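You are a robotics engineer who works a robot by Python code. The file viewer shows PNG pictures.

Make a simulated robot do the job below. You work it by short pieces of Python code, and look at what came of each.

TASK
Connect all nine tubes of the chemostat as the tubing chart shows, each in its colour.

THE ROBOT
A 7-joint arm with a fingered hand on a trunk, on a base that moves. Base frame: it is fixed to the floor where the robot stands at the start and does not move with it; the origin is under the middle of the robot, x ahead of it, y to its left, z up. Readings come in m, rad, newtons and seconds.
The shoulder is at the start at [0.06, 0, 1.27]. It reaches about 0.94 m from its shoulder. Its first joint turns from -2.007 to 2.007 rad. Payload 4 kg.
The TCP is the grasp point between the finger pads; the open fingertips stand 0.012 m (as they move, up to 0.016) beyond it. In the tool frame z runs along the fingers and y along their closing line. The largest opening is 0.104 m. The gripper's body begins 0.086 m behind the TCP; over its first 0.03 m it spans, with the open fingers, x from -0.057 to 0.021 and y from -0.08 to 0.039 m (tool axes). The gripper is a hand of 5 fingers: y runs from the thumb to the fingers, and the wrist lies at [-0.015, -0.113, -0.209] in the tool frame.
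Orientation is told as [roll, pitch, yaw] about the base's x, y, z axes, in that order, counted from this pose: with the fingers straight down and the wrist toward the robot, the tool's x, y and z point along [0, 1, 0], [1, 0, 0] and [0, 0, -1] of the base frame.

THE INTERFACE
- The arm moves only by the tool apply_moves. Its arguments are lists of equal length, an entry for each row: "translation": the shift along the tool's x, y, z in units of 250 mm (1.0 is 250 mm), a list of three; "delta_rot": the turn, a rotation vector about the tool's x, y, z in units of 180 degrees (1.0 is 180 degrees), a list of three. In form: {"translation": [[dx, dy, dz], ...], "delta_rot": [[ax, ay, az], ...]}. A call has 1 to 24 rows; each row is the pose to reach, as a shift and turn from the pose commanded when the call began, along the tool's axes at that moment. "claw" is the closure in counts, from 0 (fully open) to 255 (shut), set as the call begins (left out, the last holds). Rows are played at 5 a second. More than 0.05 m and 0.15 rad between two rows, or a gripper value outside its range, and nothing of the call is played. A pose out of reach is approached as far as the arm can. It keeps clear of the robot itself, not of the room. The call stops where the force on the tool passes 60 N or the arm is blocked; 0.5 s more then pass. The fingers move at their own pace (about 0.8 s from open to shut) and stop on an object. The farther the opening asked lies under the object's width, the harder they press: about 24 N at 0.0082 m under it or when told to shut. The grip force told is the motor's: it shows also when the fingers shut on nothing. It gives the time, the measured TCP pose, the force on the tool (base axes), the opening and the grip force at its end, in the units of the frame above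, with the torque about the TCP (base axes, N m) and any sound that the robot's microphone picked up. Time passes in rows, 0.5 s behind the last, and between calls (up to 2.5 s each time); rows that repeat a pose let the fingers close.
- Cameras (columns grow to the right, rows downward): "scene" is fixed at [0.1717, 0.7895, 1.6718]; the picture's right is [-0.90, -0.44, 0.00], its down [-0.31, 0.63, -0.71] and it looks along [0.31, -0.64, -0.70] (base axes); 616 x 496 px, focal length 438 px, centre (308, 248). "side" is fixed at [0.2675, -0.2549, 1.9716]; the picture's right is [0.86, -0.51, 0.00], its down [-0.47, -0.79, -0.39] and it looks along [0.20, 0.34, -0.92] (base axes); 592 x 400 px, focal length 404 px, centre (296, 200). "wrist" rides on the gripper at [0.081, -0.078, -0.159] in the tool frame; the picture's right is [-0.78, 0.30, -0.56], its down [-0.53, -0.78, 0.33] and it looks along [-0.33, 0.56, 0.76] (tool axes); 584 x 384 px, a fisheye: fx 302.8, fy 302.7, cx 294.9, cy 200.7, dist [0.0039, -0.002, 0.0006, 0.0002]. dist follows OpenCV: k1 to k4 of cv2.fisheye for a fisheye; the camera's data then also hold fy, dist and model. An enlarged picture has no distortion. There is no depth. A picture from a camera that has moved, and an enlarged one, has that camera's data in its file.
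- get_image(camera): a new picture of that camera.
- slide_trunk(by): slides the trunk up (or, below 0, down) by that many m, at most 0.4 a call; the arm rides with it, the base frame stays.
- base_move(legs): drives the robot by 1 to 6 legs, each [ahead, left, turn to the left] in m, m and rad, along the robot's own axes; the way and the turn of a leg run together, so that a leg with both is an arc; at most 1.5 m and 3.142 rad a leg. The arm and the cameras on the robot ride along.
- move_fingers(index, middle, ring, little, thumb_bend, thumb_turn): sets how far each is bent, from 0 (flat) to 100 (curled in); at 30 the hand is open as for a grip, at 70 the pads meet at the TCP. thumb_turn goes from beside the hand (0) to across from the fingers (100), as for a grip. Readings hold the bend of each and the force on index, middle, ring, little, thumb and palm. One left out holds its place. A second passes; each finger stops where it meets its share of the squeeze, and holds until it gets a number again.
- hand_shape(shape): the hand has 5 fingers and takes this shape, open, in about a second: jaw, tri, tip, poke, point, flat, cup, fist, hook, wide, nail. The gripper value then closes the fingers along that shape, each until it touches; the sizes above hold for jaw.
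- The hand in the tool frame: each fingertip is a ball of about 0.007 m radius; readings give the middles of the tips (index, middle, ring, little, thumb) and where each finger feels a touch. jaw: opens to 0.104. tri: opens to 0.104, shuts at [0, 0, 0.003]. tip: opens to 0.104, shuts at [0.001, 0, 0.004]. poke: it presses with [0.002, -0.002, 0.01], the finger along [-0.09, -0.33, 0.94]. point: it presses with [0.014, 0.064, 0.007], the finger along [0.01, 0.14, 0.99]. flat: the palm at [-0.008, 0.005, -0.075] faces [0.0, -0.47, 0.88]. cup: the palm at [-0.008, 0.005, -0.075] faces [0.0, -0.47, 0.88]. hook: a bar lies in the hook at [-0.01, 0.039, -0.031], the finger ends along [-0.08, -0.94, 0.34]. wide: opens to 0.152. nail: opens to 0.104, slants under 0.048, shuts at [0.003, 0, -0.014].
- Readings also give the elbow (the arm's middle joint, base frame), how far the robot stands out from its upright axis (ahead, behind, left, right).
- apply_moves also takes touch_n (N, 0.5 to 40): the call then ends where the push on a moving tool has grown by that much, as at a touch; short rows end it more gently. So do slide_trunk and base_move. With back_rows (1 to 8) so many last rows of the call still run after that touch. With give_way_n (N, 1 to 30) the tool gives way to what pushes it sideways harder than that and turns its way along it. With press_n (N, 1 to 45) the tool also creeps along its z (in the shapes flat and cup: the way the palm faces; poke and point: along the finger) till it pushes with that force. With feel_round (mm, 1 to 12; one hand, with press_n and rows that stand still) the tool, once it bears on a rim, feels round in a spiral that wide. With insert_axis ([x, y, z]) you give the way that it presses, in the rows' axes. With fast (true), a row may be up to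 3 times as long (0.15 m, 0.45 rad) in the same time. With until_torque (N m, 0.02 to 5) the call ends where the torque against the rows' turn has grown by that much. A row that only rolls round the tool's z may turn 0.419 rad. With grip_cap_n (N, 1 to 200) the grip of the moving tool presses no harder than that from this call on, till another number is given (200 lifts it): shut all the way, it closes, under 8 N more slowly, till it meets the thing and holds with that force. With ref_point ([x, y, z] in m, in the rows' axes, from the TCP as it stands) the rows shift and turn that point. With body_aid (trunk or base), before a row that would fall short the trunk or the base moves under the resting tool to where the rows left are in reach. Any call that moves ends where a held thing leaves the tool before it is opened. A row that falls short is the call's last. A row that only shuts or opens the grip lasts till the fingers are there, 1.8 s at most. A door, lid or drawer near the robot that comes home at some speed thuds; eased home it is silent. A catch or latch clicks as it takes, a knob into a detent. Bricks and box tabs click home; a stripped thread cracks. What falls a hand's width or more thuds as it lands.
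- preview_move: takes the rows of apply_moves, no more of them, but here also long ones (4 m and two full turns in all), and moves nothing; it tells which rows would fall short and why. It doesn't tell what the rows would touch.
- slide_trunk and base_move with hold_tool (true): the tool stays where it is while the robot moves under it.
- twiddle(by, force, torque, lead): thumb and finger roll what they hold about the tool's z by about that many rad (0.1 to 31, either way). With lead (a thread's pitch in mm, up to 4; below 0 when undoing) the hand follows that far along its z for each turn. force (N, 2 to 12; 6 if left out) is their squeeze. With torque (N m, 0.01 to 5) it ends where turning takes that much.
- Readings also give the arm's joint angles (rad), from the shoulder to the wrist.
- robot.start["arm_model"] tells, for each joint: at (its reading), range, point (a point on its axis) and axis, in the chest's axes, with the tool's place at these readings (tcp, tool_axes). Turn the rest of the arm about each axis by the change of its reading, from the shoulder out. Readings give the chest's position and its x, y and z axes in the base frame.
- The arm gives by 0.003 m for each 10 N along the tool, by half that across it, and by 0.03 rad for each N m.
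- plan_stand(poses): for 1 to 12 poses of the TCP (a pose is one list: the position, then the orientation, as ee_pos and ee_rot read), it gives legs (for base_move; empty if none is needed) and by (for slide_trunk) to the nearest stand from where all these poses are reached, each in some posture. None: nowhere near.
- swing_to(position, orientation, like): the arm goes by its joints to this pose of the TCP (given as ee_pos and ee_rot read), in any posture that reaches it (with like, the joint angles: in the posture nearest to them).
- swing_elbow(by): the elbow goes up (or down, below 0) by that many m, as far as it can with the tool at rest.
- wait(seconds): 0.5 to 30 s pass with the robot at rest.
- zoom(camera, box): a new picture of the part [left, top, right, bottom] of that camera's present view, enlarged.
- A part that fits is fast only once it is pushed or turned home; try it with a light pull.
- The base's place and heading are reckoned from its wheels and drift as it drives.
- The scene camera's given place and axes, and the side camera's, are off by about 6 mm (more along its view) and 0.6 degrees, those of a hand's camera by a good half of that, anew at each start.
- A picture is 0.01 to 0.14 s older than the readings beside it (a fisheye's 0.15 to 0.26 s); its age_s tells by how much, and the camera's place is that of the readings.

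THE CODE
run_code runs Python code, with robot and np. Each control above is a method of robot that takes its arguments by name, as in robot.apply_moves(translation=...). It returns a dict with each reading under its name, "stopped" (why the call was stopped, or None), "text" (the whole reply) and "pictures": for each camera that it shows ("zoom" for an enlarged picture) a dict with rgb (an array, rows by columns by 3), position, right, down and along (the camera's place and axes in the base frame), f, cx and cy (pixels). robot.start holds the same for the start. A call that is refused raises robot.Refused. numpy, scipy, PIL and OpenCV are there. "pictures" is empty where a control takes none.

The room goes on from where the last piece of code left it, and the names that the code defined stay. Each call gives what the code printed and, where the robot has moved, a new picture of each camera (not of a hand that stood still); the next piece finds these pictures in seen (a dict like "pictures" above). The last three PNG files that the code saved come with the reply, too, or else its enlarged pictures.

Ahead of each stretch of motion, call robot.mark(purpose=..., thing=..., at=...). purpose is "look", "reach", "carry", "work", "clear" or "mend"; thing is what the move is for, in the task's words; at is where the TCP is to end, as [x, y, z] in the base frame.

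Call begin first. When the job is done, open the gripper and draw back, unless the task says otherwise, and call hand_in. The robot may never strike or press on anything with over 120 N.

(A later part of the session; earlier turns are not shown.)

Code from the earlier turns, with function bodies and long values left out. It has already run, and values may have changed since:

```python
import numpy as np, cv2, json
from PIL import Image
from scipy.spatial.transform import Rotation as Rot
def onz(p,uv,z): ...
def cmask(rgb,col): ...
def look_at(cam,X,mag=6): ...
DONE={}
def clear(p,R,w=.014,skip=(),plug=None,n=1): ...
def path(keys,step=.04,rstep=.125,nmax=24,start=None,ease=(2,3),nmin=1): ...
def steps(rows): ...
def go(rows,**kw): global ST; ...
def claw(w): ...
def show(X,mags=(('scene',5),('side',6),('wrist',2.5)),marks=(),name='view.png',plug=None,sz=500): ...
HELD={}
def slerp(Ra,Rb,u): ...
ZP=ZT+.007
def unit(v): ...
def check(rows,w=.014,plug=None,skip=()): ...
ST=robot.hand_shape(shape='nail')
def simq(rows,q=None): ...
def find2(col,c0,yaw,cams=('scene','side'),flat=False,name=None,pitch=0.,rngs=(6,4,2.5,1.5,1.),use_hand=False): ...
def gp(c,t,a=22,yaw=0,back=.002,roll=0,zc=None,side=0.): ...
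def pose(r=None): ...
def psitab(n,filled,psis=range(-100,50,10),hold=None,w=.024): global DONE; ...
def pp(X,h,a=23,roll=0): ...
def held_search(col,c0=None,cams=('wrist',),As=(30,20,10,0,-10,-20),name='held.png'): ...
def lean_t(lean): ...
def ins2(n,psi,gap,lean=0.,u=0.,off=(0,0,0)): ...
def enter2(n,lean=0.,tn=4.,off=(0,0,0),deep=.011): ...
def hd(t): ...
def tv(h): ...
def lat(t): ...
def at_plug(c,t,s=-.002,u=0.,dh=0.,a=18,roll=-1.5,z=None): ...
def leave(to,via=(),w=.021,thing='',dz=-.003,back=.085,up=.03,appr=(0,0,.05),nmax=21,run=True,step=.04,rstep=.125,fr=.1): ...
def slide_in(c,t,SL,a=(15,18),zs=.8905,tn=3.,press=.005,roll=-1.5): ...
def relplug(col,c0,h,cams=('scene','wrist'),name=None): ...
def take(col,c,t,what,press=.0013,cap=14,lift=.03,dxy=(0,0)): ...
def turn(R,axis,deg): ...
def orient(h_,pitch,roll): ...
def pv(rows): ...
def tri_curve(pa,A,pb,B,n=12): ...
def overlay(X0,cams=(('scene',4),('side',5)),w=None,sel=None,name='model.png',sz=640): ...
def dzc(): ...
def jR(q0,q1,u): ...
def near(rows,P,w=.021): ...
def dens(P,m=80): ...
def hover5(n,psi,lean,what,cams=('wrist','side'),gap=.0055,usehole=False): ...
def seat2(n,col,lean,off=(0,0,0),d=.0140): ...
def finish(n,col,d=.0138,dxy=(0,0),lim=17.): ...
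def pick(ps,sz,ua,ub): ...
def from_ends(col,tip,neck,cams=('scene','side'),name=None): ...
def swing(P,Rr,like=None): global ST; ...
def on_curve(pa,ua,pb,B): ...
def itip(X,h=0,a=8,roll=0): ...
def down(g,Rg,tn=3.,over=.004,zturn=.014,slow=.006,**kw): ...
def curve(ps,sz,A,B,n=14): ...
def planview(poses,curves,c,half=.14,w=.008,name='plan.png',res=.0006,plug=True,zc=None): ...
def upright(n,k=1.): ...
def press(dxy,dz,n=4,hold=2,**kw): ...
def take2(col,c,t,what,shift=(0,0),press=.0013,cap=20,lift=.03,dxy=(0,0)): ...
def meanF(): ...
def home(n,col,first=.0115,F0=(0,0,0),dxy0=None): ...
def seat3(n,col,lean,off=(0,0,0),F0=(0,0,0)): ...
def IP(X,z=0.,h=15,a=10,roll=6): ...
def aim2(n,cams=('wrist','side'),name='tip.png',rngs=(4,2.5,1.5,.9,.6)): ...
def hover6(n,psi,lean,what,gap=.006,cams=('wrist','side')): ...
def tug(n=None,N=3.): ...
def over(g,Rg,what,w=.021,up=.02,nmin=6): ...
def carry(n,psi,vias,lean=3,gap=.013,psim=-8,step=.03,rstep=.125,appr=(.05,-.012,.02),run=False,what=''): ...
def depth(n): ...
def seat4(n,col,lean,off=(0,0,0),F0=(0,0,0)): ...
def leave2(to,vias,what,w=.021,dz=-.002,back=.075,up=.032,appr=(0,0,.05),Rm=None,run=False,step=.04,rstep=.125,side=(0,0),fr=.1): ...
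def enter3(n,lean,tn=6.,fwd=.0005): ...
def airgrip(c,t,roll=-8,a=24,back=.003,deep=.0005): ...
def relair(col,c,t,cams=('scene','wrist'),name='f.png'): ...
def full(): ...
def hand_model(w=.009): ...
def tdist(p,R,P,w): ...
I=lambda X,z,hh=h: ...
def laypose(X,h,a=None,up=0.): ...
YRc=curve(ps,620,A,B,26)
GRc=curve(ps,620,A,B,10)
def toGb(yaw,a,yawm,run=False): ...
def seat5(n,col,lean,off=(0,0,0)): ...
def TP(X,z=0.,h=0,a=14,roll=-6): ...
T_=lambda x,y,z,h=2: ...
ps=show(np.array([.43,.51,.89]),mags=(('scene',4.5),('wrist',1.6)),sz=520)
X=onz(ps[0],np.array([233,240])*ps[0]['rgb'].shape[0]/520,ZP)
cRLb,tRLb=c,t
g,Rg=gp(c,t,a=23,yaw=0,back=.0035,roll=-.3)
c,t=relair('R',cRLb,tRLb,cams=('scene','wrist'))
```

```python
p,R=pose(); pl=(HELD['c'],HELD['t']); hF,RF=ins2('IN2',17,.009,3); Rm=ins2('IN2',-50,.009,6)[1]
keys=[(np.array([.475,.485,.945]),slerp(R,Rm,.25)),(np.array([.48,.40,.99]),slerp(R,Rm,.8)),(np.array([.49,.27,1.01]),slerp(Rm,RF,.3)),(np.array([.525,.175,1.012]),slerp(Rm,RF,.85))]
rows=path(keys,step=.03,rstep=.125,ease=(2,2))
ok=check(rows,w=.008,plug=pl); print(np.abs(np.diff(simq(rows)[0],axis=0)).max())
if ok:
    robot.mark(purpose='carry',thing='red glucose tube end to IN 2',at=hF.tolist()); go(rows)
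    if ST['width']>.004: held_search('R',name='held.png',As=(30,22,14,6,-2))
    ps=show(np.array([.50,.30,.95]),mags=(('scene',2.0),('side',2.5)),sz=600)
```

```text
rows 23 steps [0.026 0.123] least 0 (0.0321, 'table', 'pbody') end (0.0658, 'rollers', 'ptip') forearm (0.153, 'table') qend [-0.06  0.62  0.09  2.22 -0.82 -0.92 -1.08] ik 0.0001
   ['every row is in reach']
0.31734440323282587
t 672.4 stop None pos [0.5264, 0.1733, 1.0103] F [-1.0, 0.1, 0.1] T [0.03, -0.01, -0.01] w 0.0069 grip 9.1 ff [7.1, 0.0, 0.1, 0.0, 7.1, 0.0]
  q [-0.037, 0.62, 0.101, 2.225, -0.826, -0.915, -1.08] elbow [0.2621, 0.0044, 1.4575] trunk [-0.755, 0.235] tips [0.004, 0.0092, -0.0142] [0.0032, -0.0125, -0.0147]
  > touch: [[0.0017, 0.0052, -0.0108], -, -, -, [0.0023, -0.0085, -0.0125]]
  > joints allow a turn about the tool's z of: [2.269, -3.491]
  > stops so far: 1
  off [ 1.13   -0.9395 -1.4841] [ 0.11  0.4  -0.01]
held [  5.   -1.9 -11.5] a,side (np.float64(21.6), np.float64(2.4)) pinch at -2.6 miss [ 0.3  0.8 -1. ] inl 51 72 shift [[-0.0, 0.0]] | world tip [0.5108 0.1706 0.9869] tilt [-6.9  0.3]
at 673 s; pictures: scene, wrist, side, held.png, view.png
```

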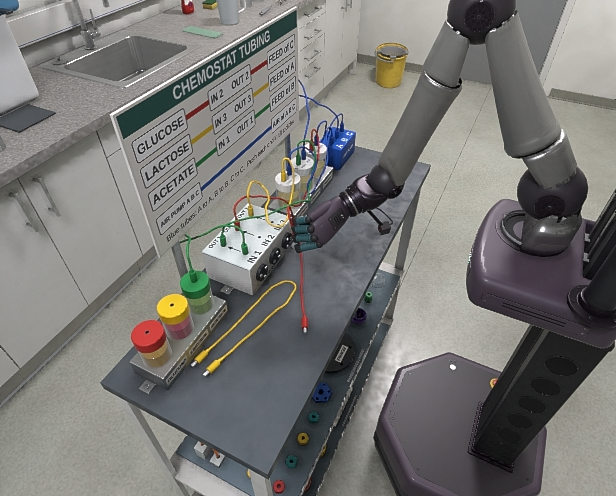

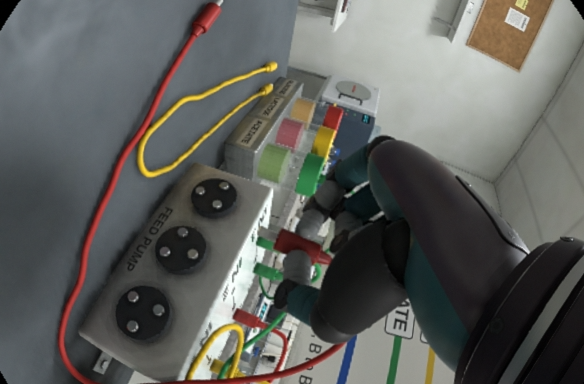

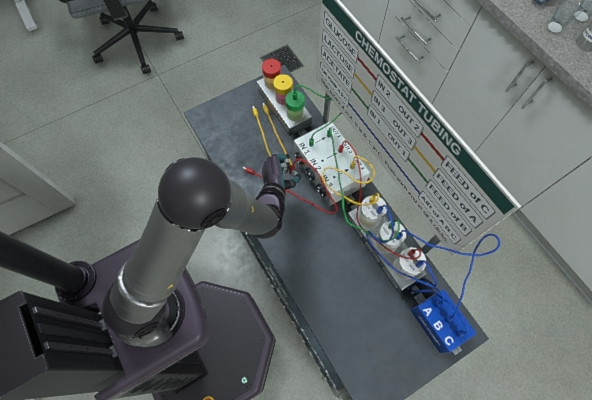

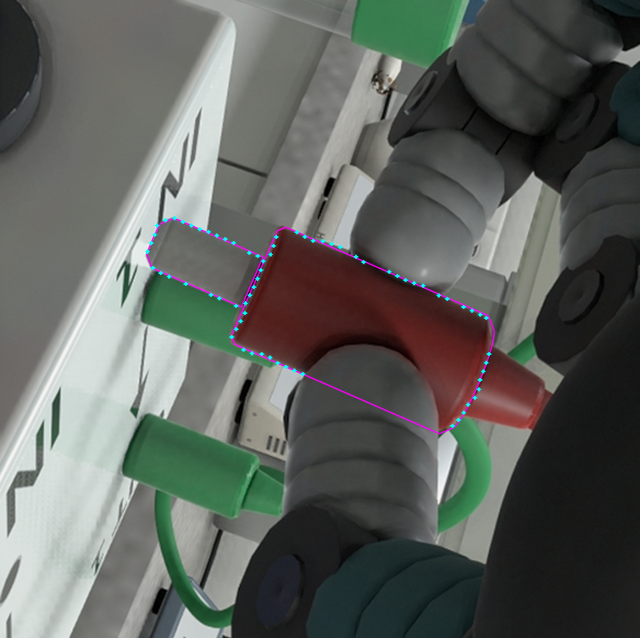

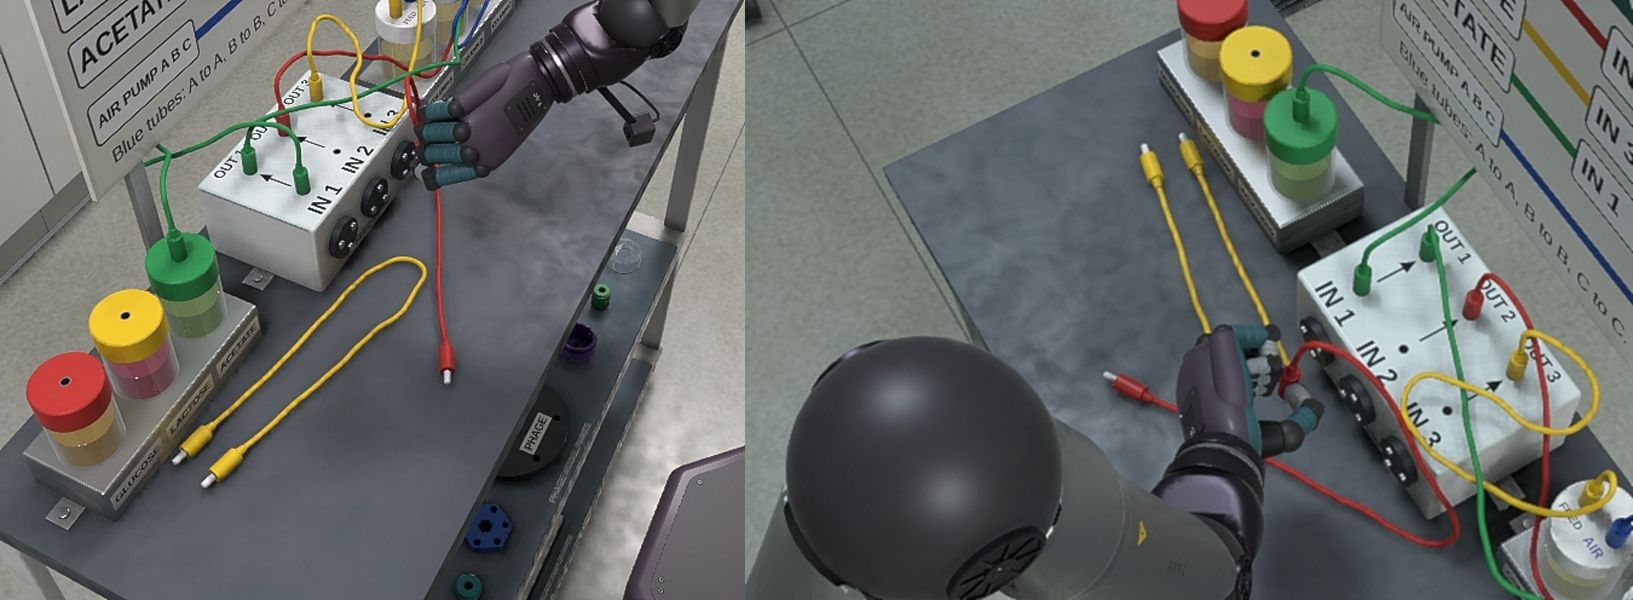

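```python
p,R=pose(); pl=(HELD['c'],HELD['t']); hF,RF=ins2('IN2',14,.008,3)
keys=[(np.array([.565,.163,1.011]),slerp(R,RF,.7)),(hF+[-.025,-.006,.003],RF),(hF,RF)]
rows=path(keys,step=.018,rstep=.08,ease=(2,3)); rows+=[rows[-1]]
ok=check(rows,w=.008,plug=pl); print(clear(*ins2('IN2',14,-.013,3,1),.021,n=3))
if ok:
    robot.mark(purpose='carry',thing='red glucose tube end to IN 2',at=hF.tolist()); go(rows)
    if ST['width']>.004: aim2('IN2')
    ps=show(np.array([.61,.13,1.0]),mags=(('scene',4.5),('side',5)),sz=560)
```

```text
rows 10 steps [0.016 0.037] least 8 (0.008, 'pump', 'ptip') end (0.008, 'pump', 'ptip') forearm (0.113, 'colA') qend [ 0.02  0.81  0.08  1.85 -1.15 -0.9  -0.89] ik 0.0001
   ['every row is in reach']
[(0.0063, 'pump', 'iDIP'), (0.0132, 'plugIN1', 'iDIP'), (0.0172, 'neckIN1', 'iDIP')]
t 674.9 stop None pos [0.6238, 0.1757, 1.0036] F [-0.5, 0.9, 0.1] T [0.0, -0.02, 0.0] w 0.007 grip 8.8 ff [6.8, 0.1, 0.0, 0.0, 6.8, 0.0]
  q [0.014, 0.801, 0.079, 1.855, -1.141, -0.902, -0.894] elbow [0.3118, -0.0047, 1.4198] trunk [-0.755, 0.235] tips [0.004, 0.0092, -0.0142] [0.0032, -0.0125, -0.0147]
  > touch: [[0.0032, 0.0057, -0.0117], -, -, -, [0.0023, -0.0084, -0.0132]]
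  > joints allow a turn about the tool's z of: [4.189, -3.491]
  > stops so far: 1
  off [-0.7844  1.5003  0.3292] [ 0.17 -0.08 -0.01]
held [  5.4  -2.1 -11.8] a,side (np.float64(21.7), np.float64(2.2)) pinch at -2.8 miss [ 0.1  0.9 -0.4] inl 53 77 shift [[0.0, 0.0]] | world tip [0.6116 0.1697 0.9793] tilt [-2.7 -0.8]
all views: moved [ 1.9 -0.   0.5] points [62, 16] inl 67 78 shift [[0.1, -1.3], [0.1, -0.1]]
a,side (np.float64(20.3), np.float64(1.5)) tip to port mm [-0.2 -0.4 -8.9] tilt [-3.9 -1.9]
at 675 s; pictures: scene, wrist, side, tip.png, view.png
```

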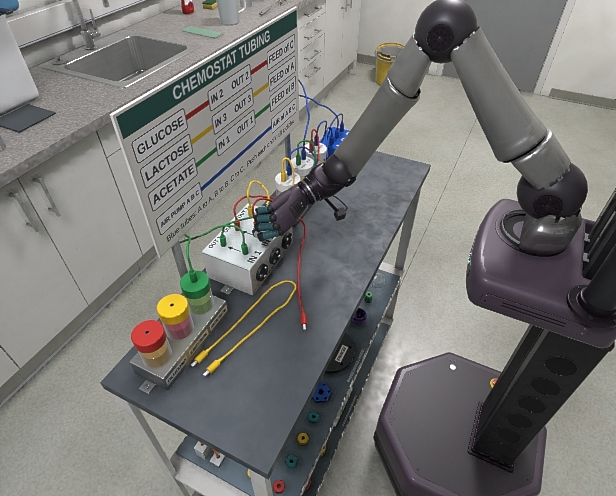

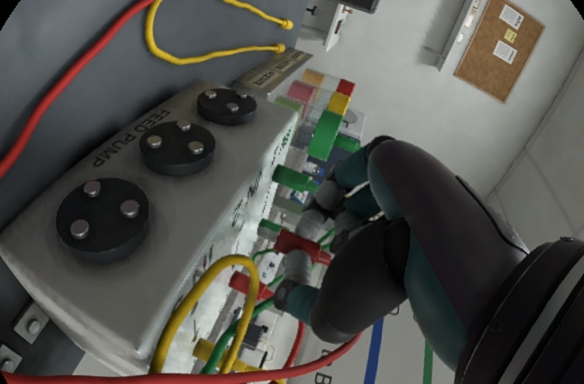

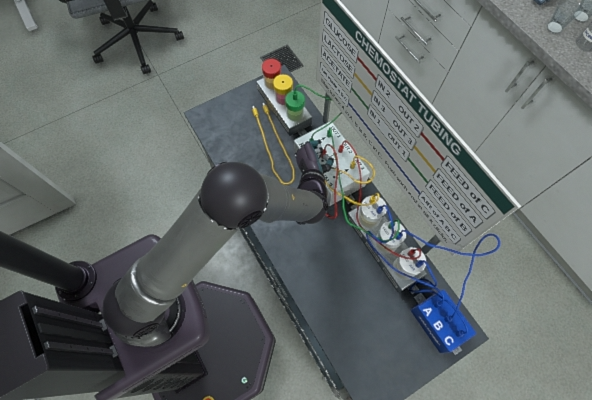

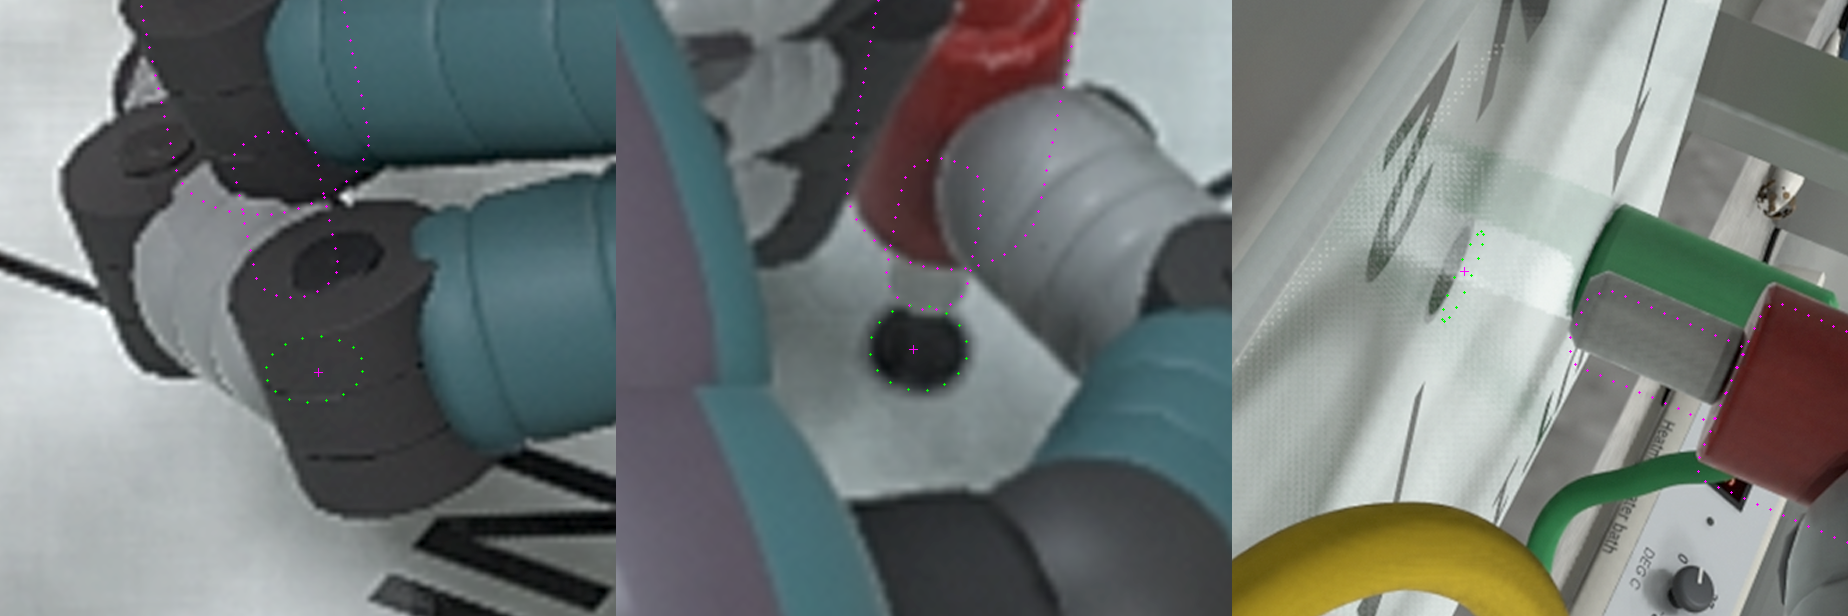

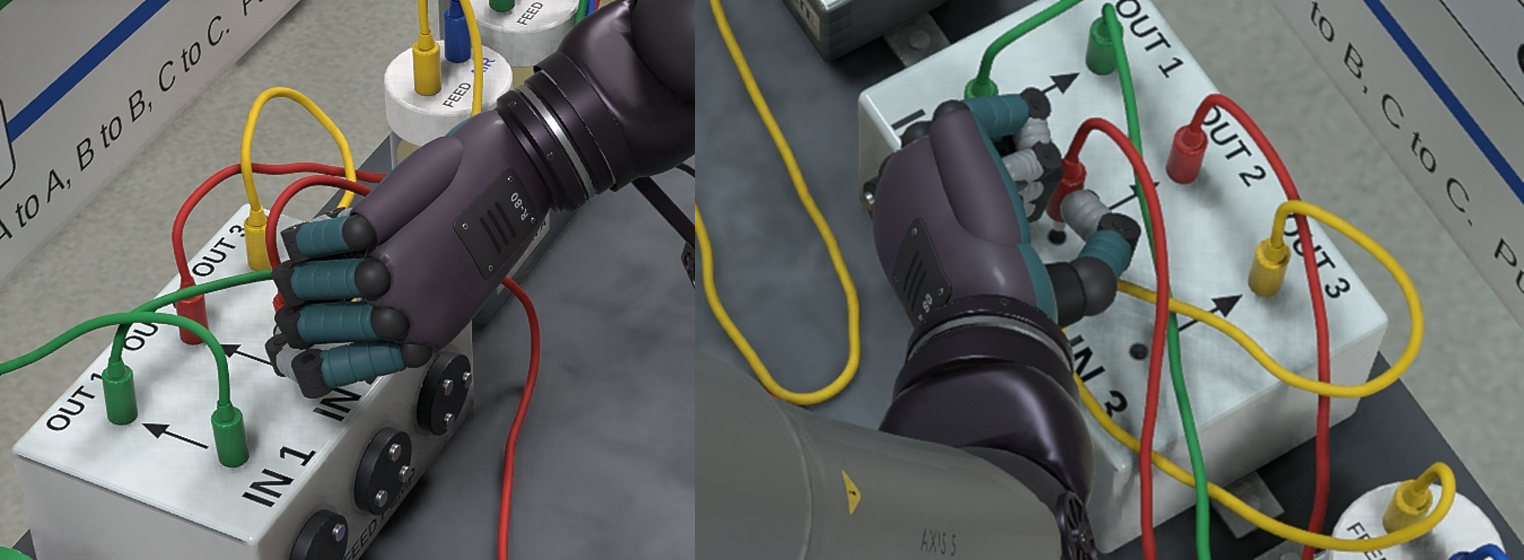

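```python
print(seat5('IN2','R',3,off=(.0004,-.0003,0)))
```

```text
t 677.2 stop stopped in row 9: the force on the tool changed by as much as was asked; the commanded pose now lies on the row's line, as far along as the tool got pos [0.6246, 0.1743, 0.9897] F [0.1, 0.8, -2.1] T [0.05, -0.01, 0.02] w 0.0063 grip 16.7 ff [14.8, 0.0, 0.1, 0.0, 14.1, 0.1]
  q [0.023, 0.852, 0.08, 1.852, -1.107, -0.946, -0.956] elbow [0.3239, -0.0032, 1.4063] trunk [-0.755, 0.235] tips [0.0038, 0.0105, -0.0131] [0.003, -0.0122, -0.0149]
  > touch: [[0.0061, 0.005, -0.0089], -, -, -, [0.0052, -0.0077, -0.0106]]
  > joints allow a turn about the tool's z of: [3.665, -3.316]
  > stops so far: 1
  > stopped in row 9: the force on the tool changed by as much as was asked; the commanded pose now lies on the row's line, as far along as the tool got
  off [ 1.2385 -0.1024  4.7303] [-0.01  0.05 -0.02]
depth mm 6.2
t 678.9 stop None pos [0.6242, 0.1738, 0.9819] F [-2.3, -1.2, 18.4] T [-0.04, 0.14, -0.04] w 0.0058 grip 22.0 ff [22.1, 0.1, 0.0, 0.1, 23.5, 0.1]
  q [0.023, 0.878, 0.08, 1.843, -1.098, -0.96, -0.977] elbow [0.3307, -0.0071, 1.3981] trunk [-0.755, 0.235] tips [0.0034, 0.0102, -0.0128] [0.0003, -0.0125, -0.016]
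  > mean force: [-1.95, -0.25, 16.59]
  > touch: [[0.001, 0.0054, -0.0097], -, -, -, [-0.001, -0.0069, -0.0105]]
  > joints allow a turn about the tool's z of: [3.491, -3.316]
  > stops so far: 1
  off [-0.8404 -0.0949  7.0627] [ 0.29 -0.36  0.16]
  sank 6.9 []
t 680.0 stop None pos [0.622, 0.1733, 0.9777] F [-1.1, -0.8, 11.7] T [-0.03, 0.09, 0.0] w 0.0053 grip 21.6 ff [21.5, 0.0, 0.0, 0.0, 23.4, 0.1]
  q [0.023, 0.885, 0.079, 1.847, -1.091, -0.962, -0.988] elbow [0.332, -0.0025, 1.3953] trunk [-0.755, 0.235] tips [0.0034, 0.0102, -0.0128] [-0.0003, -0.0116, -0.0161]
  > mean force: [-0.65, -0.92, 11.69]
  > touch: [[0.0023, 0.0049, -0.0101], -, -, -, [-0.0013, -0.007, -0.0107]]
  > joints allow a turn about the tool's z of: [3.491, -3.316]
  > heard: snap
  > stops so far: 1
  off [ 0.2521 -1.006  -2.99  ] [-0.14  0.21 -0.16]
  sank 4.3 ['heard: snap']
t 681.4 stop None pos [0.6217, 0.1741, 0.9803] F [-1.6, -1.0, -6.7] T [0.03, -0.07, -0.02] w 0.0045 grip 21.2 ff [15.5, 0.0, 0.0, 0.1, 16.2, 0.0]
  q [0.023, 0.871, 0.079, 1.852, -1.096, -0.955, -0.979] elbow [0.3269, -0.0051, 1.3988] trunk [-0.755, 0.235] tips [0.0028, 0.0088, -0.013] [0.0024, -0.0122, -0.0144]
  > touch: [[0.0026, 0.0049, -0.0099], -, -, -, [0.001, -0.0065, -0.0103]]
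  > joints allow a turn about the tool's z of: [3.665, -3.316]
  > stops so far: 1
  off [ 0.1142  0.6034 -6.5789] [-0.21  0.11 -0.05]
pull N -6.7
snapped True {'PC': 'B', 'AC': 'B', 'FC': 'R', 'ACE': 'G', 'AB': 'B', 'PB': 'B', 'OUT2': 'R', 'FB': 'G', 'AA': 'B', 'FA': 'Y', 'OUT3': 'Y', 'PA': 'B', 'OUT1': 'G', 'IN1': 'G', 'IN2': 'R'}
True
at 681 s; pictures: scene, wrist, side, tip.png
```

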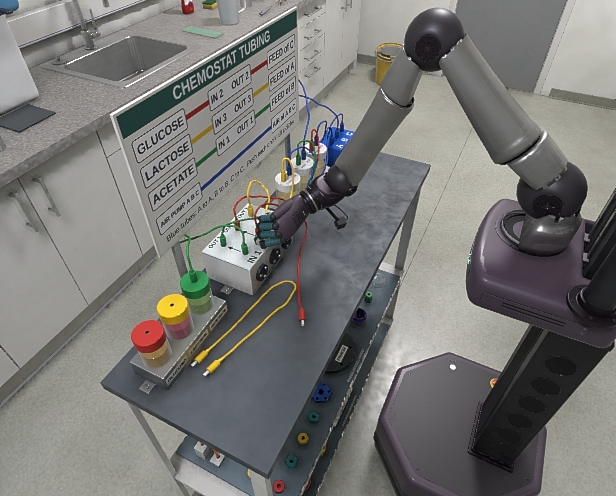

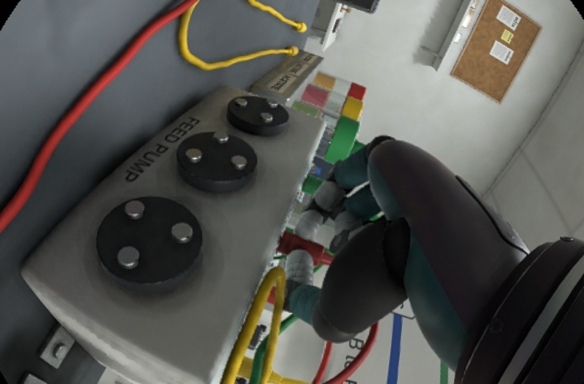

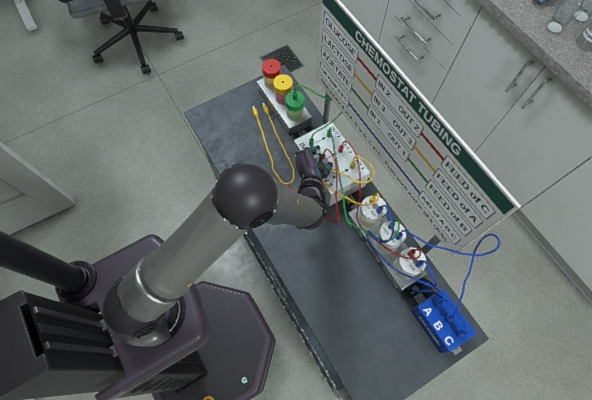

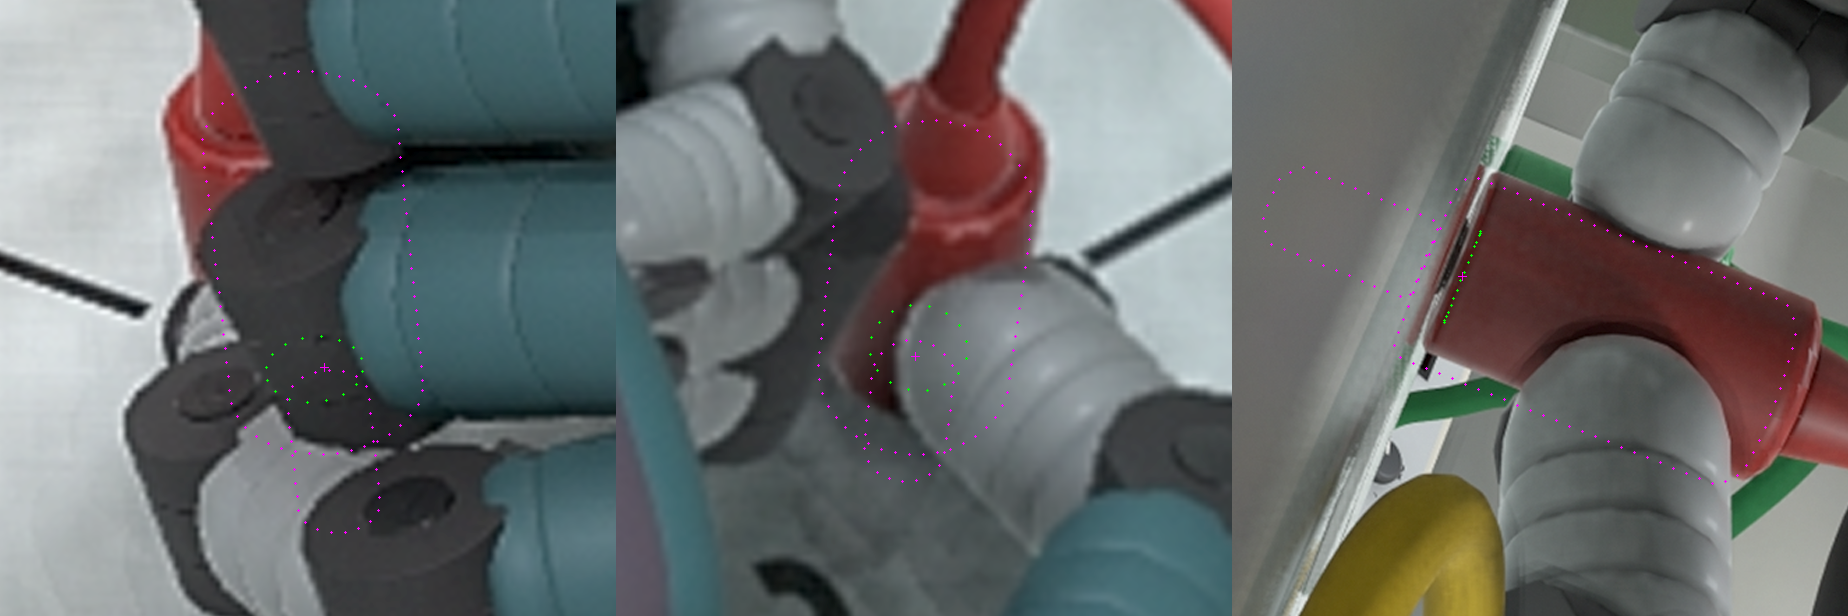

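```python
ps=show(np.array([.60,.13,.99]),mags=(('scene',5),('side',6),('wrist',2)),sz=480)
q=look_at('scene',np.array([.44,.27,ZP]),4); Image.fromarray(q['rgb']).save('a.png')
X=onz(robot.get_image(camera='scene')['pictures']['scene'],np.array([302,316.]),ZP) if False else None
m=cmask(q['rgb'],'R') if False else None
```

```text
at 681 s; pictures: view.png, a.png
```

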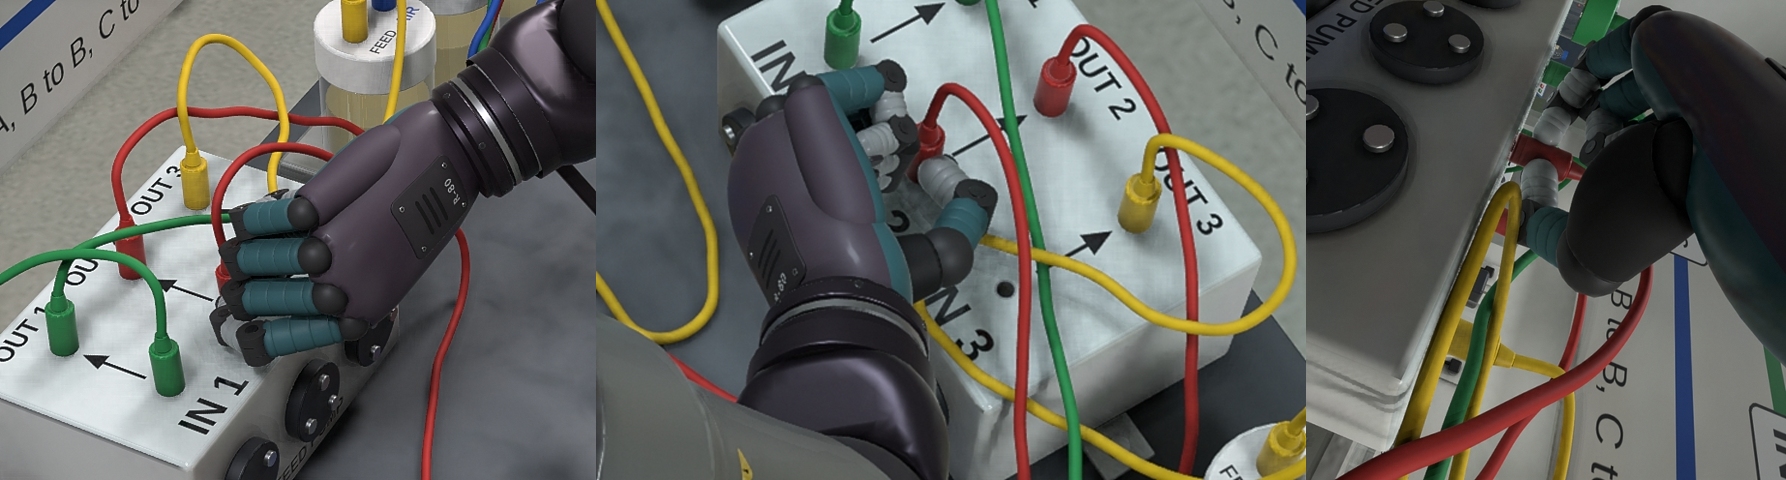

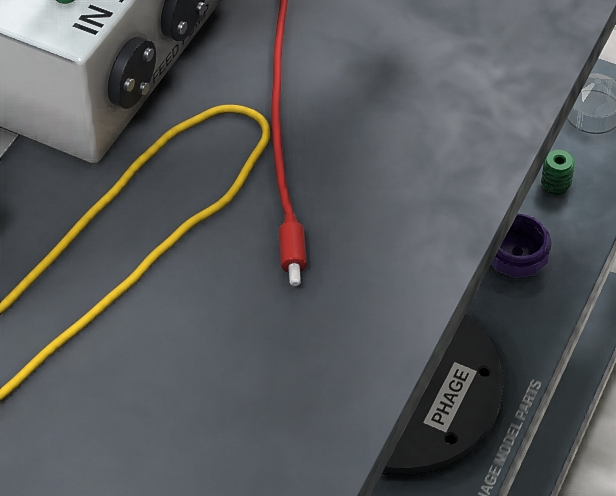

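```python
X=onz(q,np.array([292,243.]),ZP); T=onz(q,np.array([295,280.]),ZP); print(X,hd(unit(T-X)))
cRLa,tRLa=find2('R',X[:2],hd(unit(T-X)),flat=True,name='f.png'); cRLa[2]=ZP; tRLa[2]=0; tRLa=unit(tRLa)
p,R=pose(); d=unit(np.r_[R[:2,2],0]); p1=p+[0,0,-.001]
def toRa(yaw,yawm,fm):
    g,Rg=gp(cRLa,tRLa,a=23,yaw=yaw,back=.0035,roll=-.3); hov=g+[0,0,.02]
    Rm=slerp(Rot.from_rotvec([0,0,np.radians(yawm)]).as_matrix()@R,Rg,fm)
    keys=[(p1-d*.022+[0,0,.016],R),(p1-d*.09+[0,.02,.04],slerp(R,Rm,.15)),(np.array([.475,.21,1.0]),Rm),(hov+[.002,-.005,.04],slerp(Rm,Rg,.85)),(hov,Rg)]
    rows=[(p1,R),(p1,R)]+path(keys,step=.035,rstep=.135,start=(p1,R),ease=(4,3),nmax=21); rows+=[rows[-1]]
    qs,e=simq(rows+[(g,Rg)]); print(yaw,yawm,fm,len(rows),np.round(steps(rows),3),'min|q6|',np.abs(qs[:,5]).min().round(2),'maxdq',np.abs(np.diff(qs,axis=0)).max().round(2),qs[-1].round(2),[int(clear(*r,.021)[0]*1000) for r in rows[:8]])
    return rows,g,Rg
for yawm,fm in((0,.5),(-40,.3),(20,.5),(-70,.15)): toRa(0,yawm,fm)
```

```text
[0.4495 0.2709 0.8878] -30.73280833257379
plug [0.4481 0.2731 0.8879] yaw -30.5 pitch -0.5 inl 63 66
0 0 0.5 23 [0.027 0.129] min|q6| 0.27 maxdq 0.1 [ 0.06  0.97  0.5   1.99 -0.5  -0.31  0.24] [1, 1, 3, 11, 25, 41, 61, 73]
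0 -40 0.3 24 [0.027 0.129] min|q6| 0.23 maxdq 0.22 [ 0.26  1.1   0.74  1.99  0.08 -0.27 -0.5 ] [1, 1, 3, 11, 25, 42, 62, 75]
0 20 0.5 23 [0.027 0.131] min|q6| 0.32 maxdq 0.14 [-0.03  0.94  0.39  1.99 -0.65 -0.36  0.46] [1, 1, 3, 11, 25, 42, 62, 74]
0 -70 0.15 24 [0.029 0.147] min|q6| 0.26 maxdq 0.31 [ 0.34  1.16  0.83  1.99  0.35 -0.29 -0.84] [1, 1, 4, 13, 28, 49, 65, 72]
at 681 s; pictures: f.png
```

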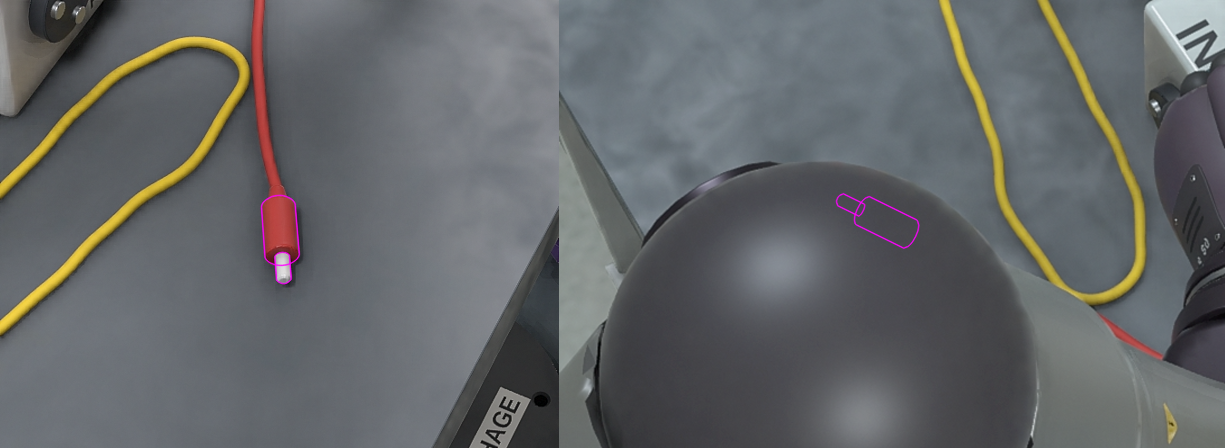

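```python
rows,g,Rg=toRa(0,10,.5)
if check(rows[3:],w=.021):
    robot.mark(purpose='reach',thing='free end of the red glucose tube',at=g.tolist()); go(rows,claw=claw(.021))
    c,t=relplug('R',cRLa,hd(tRLa),cams=('scene','wrist'),name='f.png')
```

```text
0 10 0.5 23 [0.027 0.13 ] min|q6| 0.29 maxdq 0.12 [ 0.01  0.95  0.44  1.99 -0.58 -0.34  0.36] [1, 1, 3, 11, 25, 41, 61, 74]
rows 20 steps [0.027 0.13 ] least 0 (0.011, 'plugIN2', 'ttip') end (0.0197, 'table', 'itip') forearm (0.119, 'colA') qend [ 0.04  0.9   0.48  2.01 -0.59 -0.29  0.39] ik 0.0
   ['every row is in reach']
t 688.3 stop None pos [0.449, 0.2739, 0.8943] F [0.9, -0.9, 0.2] T [0.0, -0.01, 0.02] w 0.0219 grip 0.1 ff [0.1, 0.0, 0.0, 0.0, 0.0, 0.0]
  q [0.042, 0.892, 0.48, 2.014, -0.593, -0.295, 0.389] elbow [0.3336, -0.0132, 1.3959] trunk [-0.755, 0.235] tips [0.0025, 0.0179, -0.0148] [0.0019, -0.0183, -0.0154]
  > joints allow a turn about the tool's z of: [3.84, -3.491]
  > stops so far: 1
  off [ 0.2776 -0.4893  1.3273] [-0.07 -0.07  0.08]
plug [0.4545 0.2669 0.8867] yaw -28.4 pitch 0.7 inl 112 126
wrist says [-1.4  0.  -0.2] heading -27.9 inl 61 69
pinch vs plug: along 3.9 lat -2.0 up 23.0  dh -2.6
at 688 s; pictures: scene, wrist, side, f.png
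```

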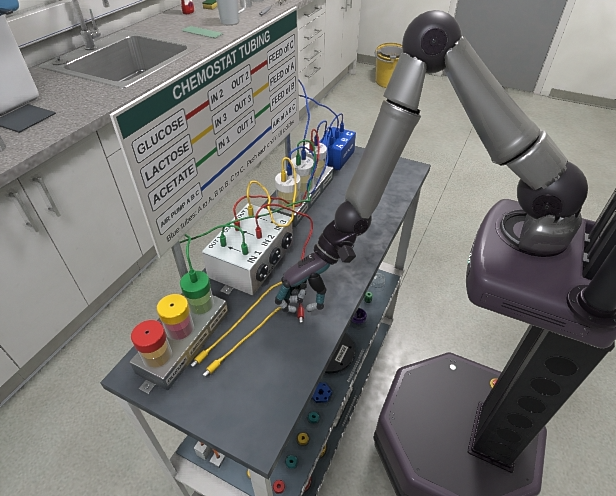

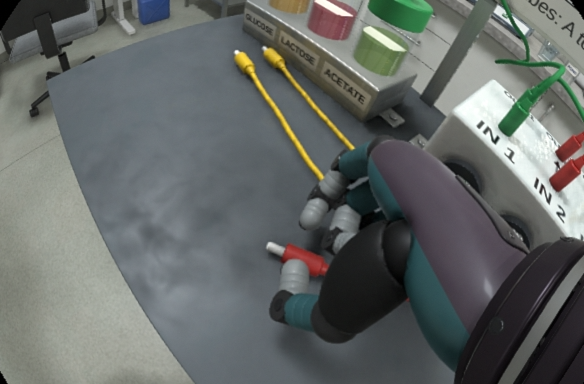

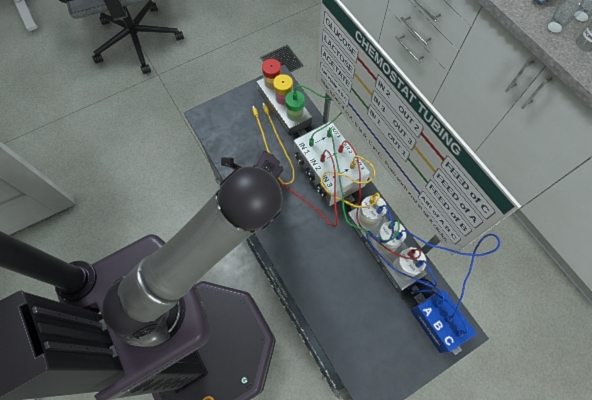

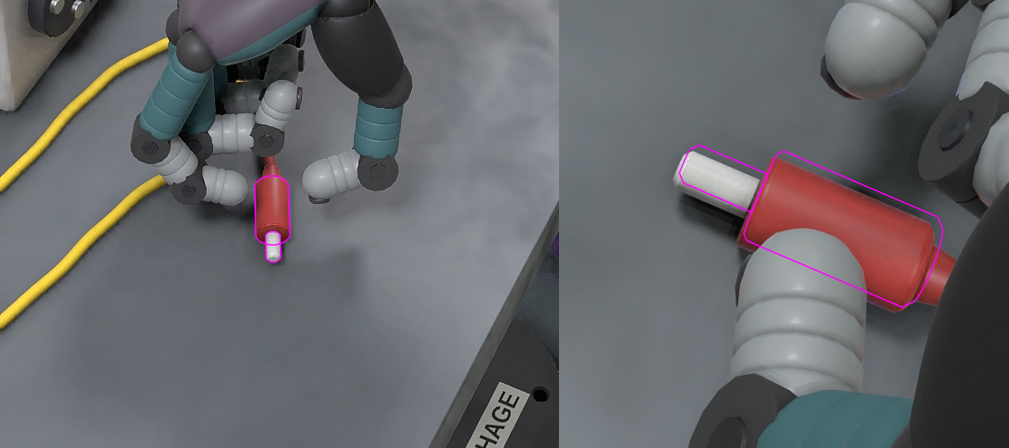

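```python
c[2]=ZP; t[2]=0; t=unit(t); cRLa,tRLa=c,t
g,Rg=gp(c,t,a=23,yaw=1,back=.0035,roll=-.3); print(simq([(g+[0,0,.012],Rg),(g,Rg)])[0].round(2))
robot.mark(purpose='reach',thing='free end of the red glucose tube',at=g.tolist()); down(g,Rg,zturn=.016)
print((pose()[0]-g)*1000); c,t=relair('R',cRLa,tRLa,cams=('scene','wrist'))
```

```text
[[ 0.04  0.92  0.45  2.   -0.58 -0.32  0.38]
 [ 0.02  0.95  0.43  1.99 -0.57 -0.34  0.37]]
t 690.9 stop stopped in row 10: the force on the tool changed by as much as was asked; the commanded pose now lies on the row's line, as far along as the tool got pos [0.4539, 0.2677, 0.8738] F [-0.9, -0.3, 0.6] T [-0.02, -0.02, -0.02] w 0.0219 grip 0.1 ff [0.0, 0.0, 0.0, 0.1, 0.6, 0.1]
  q [0.014, 0.944, 0.431, 1.993, -0.565, -0.339, 0.368] elbow [0.3431, -0.0049, 1.3769] trunk [-0.755, 0.235] tips [0.0025, 0.0179, -0.0148] [0.0031, -0.0189, -0.0149]
  > touch: [-, -, -, -, [-0.0031, -0.0207, -0.0073]]
  > joints allow a turn about the tool's z of: [3.84, -0.349]
  > stops so far: 1
  > stopped in row 10: the force on the tool changed by as much as was asked; the commanded pose now lies on the row's line, as far along as the tool got
  off [-0.4656 -0.1555  4.3321] [-0.25  0.07 -0.06]
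[-0.0564 -0.15    0.492 ]
plug [0.4541 0.2675 0.8882] yaw -28.3 pitch 0.0 inl 122 133
plug in tool mm [3.5 0.9 1.6] a,side (np.float64(22.8), np.float64(0.8))
at 691 s; pictures: scene, wrist, side, f.png
```

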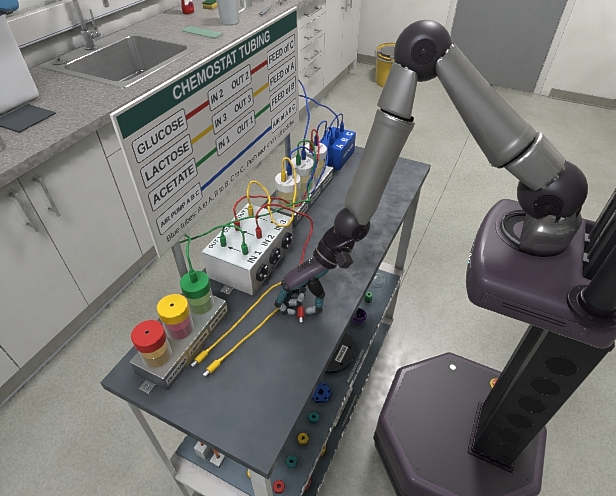

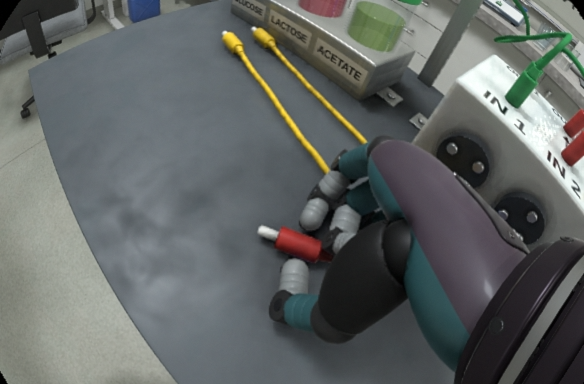

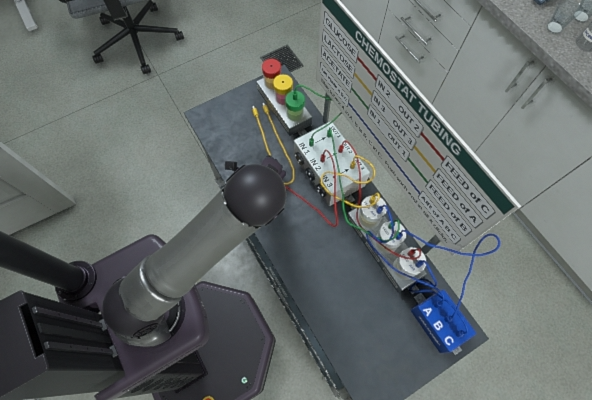

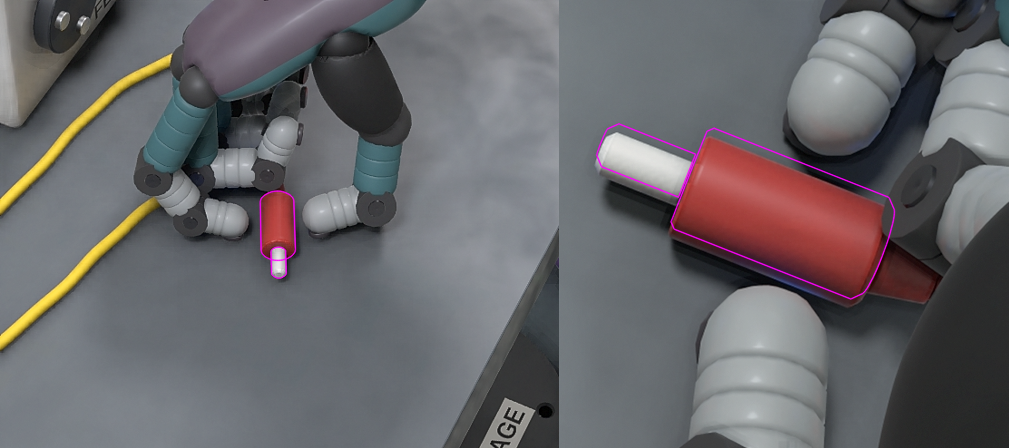

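```python
take2('R',cRLa,tRLa,'free end of the red glucose tube',press=.002,cap=20,lift=.03,dxy=(0,.008))
if ST['width']>.004:
    psitab('GLU',list(DONE),psis=range(-50,40,10)); psitab('LAC',list(DONE)+['GLU'],psis=range(-50,40,10))
    rows=carry('GLU',0,[((.46,.32,.95),.25),((.48,.41,1.02),.7),((.53,.49,1.06),1.2)],lean=4,gap=.012,psim=-15,appr=(.055,0,.02),run=False)
    qs,e=simq(rows); print(np.abs(np.diff(qs,axis=0)).max(axis=1).round(2)); print(np.array([r[0] for r in rows]).round(3))
```

```text
t 692.5 stop None pos [0.4543, 0.2685, 0.8732] F [0.0, 0.8, 2.2] T [-0.03, -0.01, 0.0] w 0.0082 grip 16.9 ff [12.3, 0.1, 0.1, 0.1, 11.2, 0.0]
  q [0.012, 0.948, 0.429, 1.991, -0.564, -0.342, 0.367] elbow [0.3464, -0.0034, 1.3792] trunk [-0.755, 0.235] tips [0.0038, 0.0101, -0.0134] [0.0031, -0.0133, -0.0154]
  > mean force: [-0.05, 0.02, 2.94]
  > touch: [[0.0038, 0.0067, -0.0133], -, -, -, [0.0029, -0.0077, -0.0151]]
  > joints allow a turn about the tool's z of: [3.84, -0.349]
  > stops so far: 1
  off [-0.1121  0.6372  1.0299] [ 0.02 -0.02  0.  ]
t 694.2 stop None pos [0.4525, 0.2759, 0.902] F [-0.8, 0.1, 0.0] T [-0.01, -0.02, -0.01] w 0.0068 grip 8.7 ff [9.7, 0.0, 0.1, 0.0, 9.7, 0.0]
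  q [0.024, 0.871, 0.473, 2.012, -0.553, -0.288, 0.393] elbow [0.3256, -0.0092, 1.4037] trunk [-0.755, 0.235] tips [0.0027, 0.0097, -0.0125] [0.0031, -0.0133, -0.0154]
  > touch: [[0.0031, 0.0051, -0.0146], -, -, -, [0.0025, -0.0065, -0.0148]]
  > joints allow a turn about the tool's z of: [3.665, -3.665]
  > stops so far: 1
  off [-1.6935 -0.5365 -1.2971] [-0.03  0.03 -0.13]
held [  4.9  -1.4 -12.8] a,side (np.float64(23.5), np.float64(-0.4)) pinch at -2.3 miss [ 0.3  0.8 -0.7] inl 59 66 shift [[-0.0, 0.0]] | world tip [0.4396 0.2958 0.9153] tilt [-28.1  49.9]
GLU ['PC', 'AC', 'FC', 'ACE', 'AB', 'PB', 'OUT2', 'FB', 'AA', 'FA', 'OUT3', 'PA', 'OUT1', 'IN1', 'IN2'] -50:26 -40:21 -30:16 -20:12 -10:10 0:9 10:9 20:9 30:9
LAC ['PC', 'AC', 'FC', 'ACE', 'AB', 'PB', 'OUT2', 'FB', 'AA', 'FA', 'OUT3', 'PA', 'OUT1', 'IN1', 'IN2', 'GLU'] -50:-3(plugGLU/iPIP) -40:-1(plugGLU/iPIP) -30:0(plugGLU/iPIP) -20:0(plugGLU/iPIP) -10:3(plugGLU/iPIP) 0:9 10:8 20:2(plugACE/tIP) 30:-5(plugACE/tIP)
rows 21 steps [0.029 0.123] least 19 (0.012, 'GLU', 'ptip') end (0.012, 'GLU', 'ptip') forearm (0.133, 'neckACE') qend [-1.05  1.08 -0.52  1.21 -0.33 -0.3  -0.49] ik 0.0001
   ['every row is in reach']
[[-0.03  0.84  0.44  2.01 -0.52 -0.29  0.38]
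 [-0.48  0.67  0.12  2.   -0.27 -0.28  0.18]
 [-1.03  0.65 -0.33  1.93  0.   -0.23 -0.08]
 [-1.44  0.78 -0.7   1.82  0.14 -0.18 -0.27]
 [-1.58  0.97 -0.89  1.65  0.13 -0.16 -0.4 ]
 [-1.32  1.01 -0.73  1.43 -0.1  -0.28 -0.51]
 [-1.07  1.07 -0.54  1.23 -0.31 -0.3  -0.49]]
[32, 41, 54, 66, 76, 86, 95, 104, 113, 120, 118, 116, 107, 96, 74, 49, 27, 19, 14, 12, 12]
[0.11 0.17 0.18 0.18 0.19 0.18 0.16 0.14 0.11 0.08 0.06 0.06 0.07 0.09 0.14 0.12 0.08 0.05 0.02 0.  ]
[[0.454 0.28  0.907]
 [0.455 0.289 0.916]
 [0.458 0.303 0.93 ]
 [0.46  0.317 0.944]
 [0.463 0.332 0.957]
 [0.466 0.347 0.97 ]
 [0.469 0.362 0.982]
 [0.473 0.377 0.994]
 [0.478 0.393 1.006]
 [0.484 0.41  1.017]
 [0.492 0.427 1.027]
 [0.502 0.445 1.038]
 [0.515 0.464 1.047]
 [0.534 0.483 1.055]
 [0.559 0.498 1.06 ]
 [0.587 0.505 1.059]
 [0.616 0.508 1.053]
 [0.637 0.51  1.047]
 [0.651 0.51  1.043]
 [0.658 0.51  1.04 ]
 [0.658 0.51  1.04 ]]
at 694 s; pictures: scene, wrist, side, held.png
```

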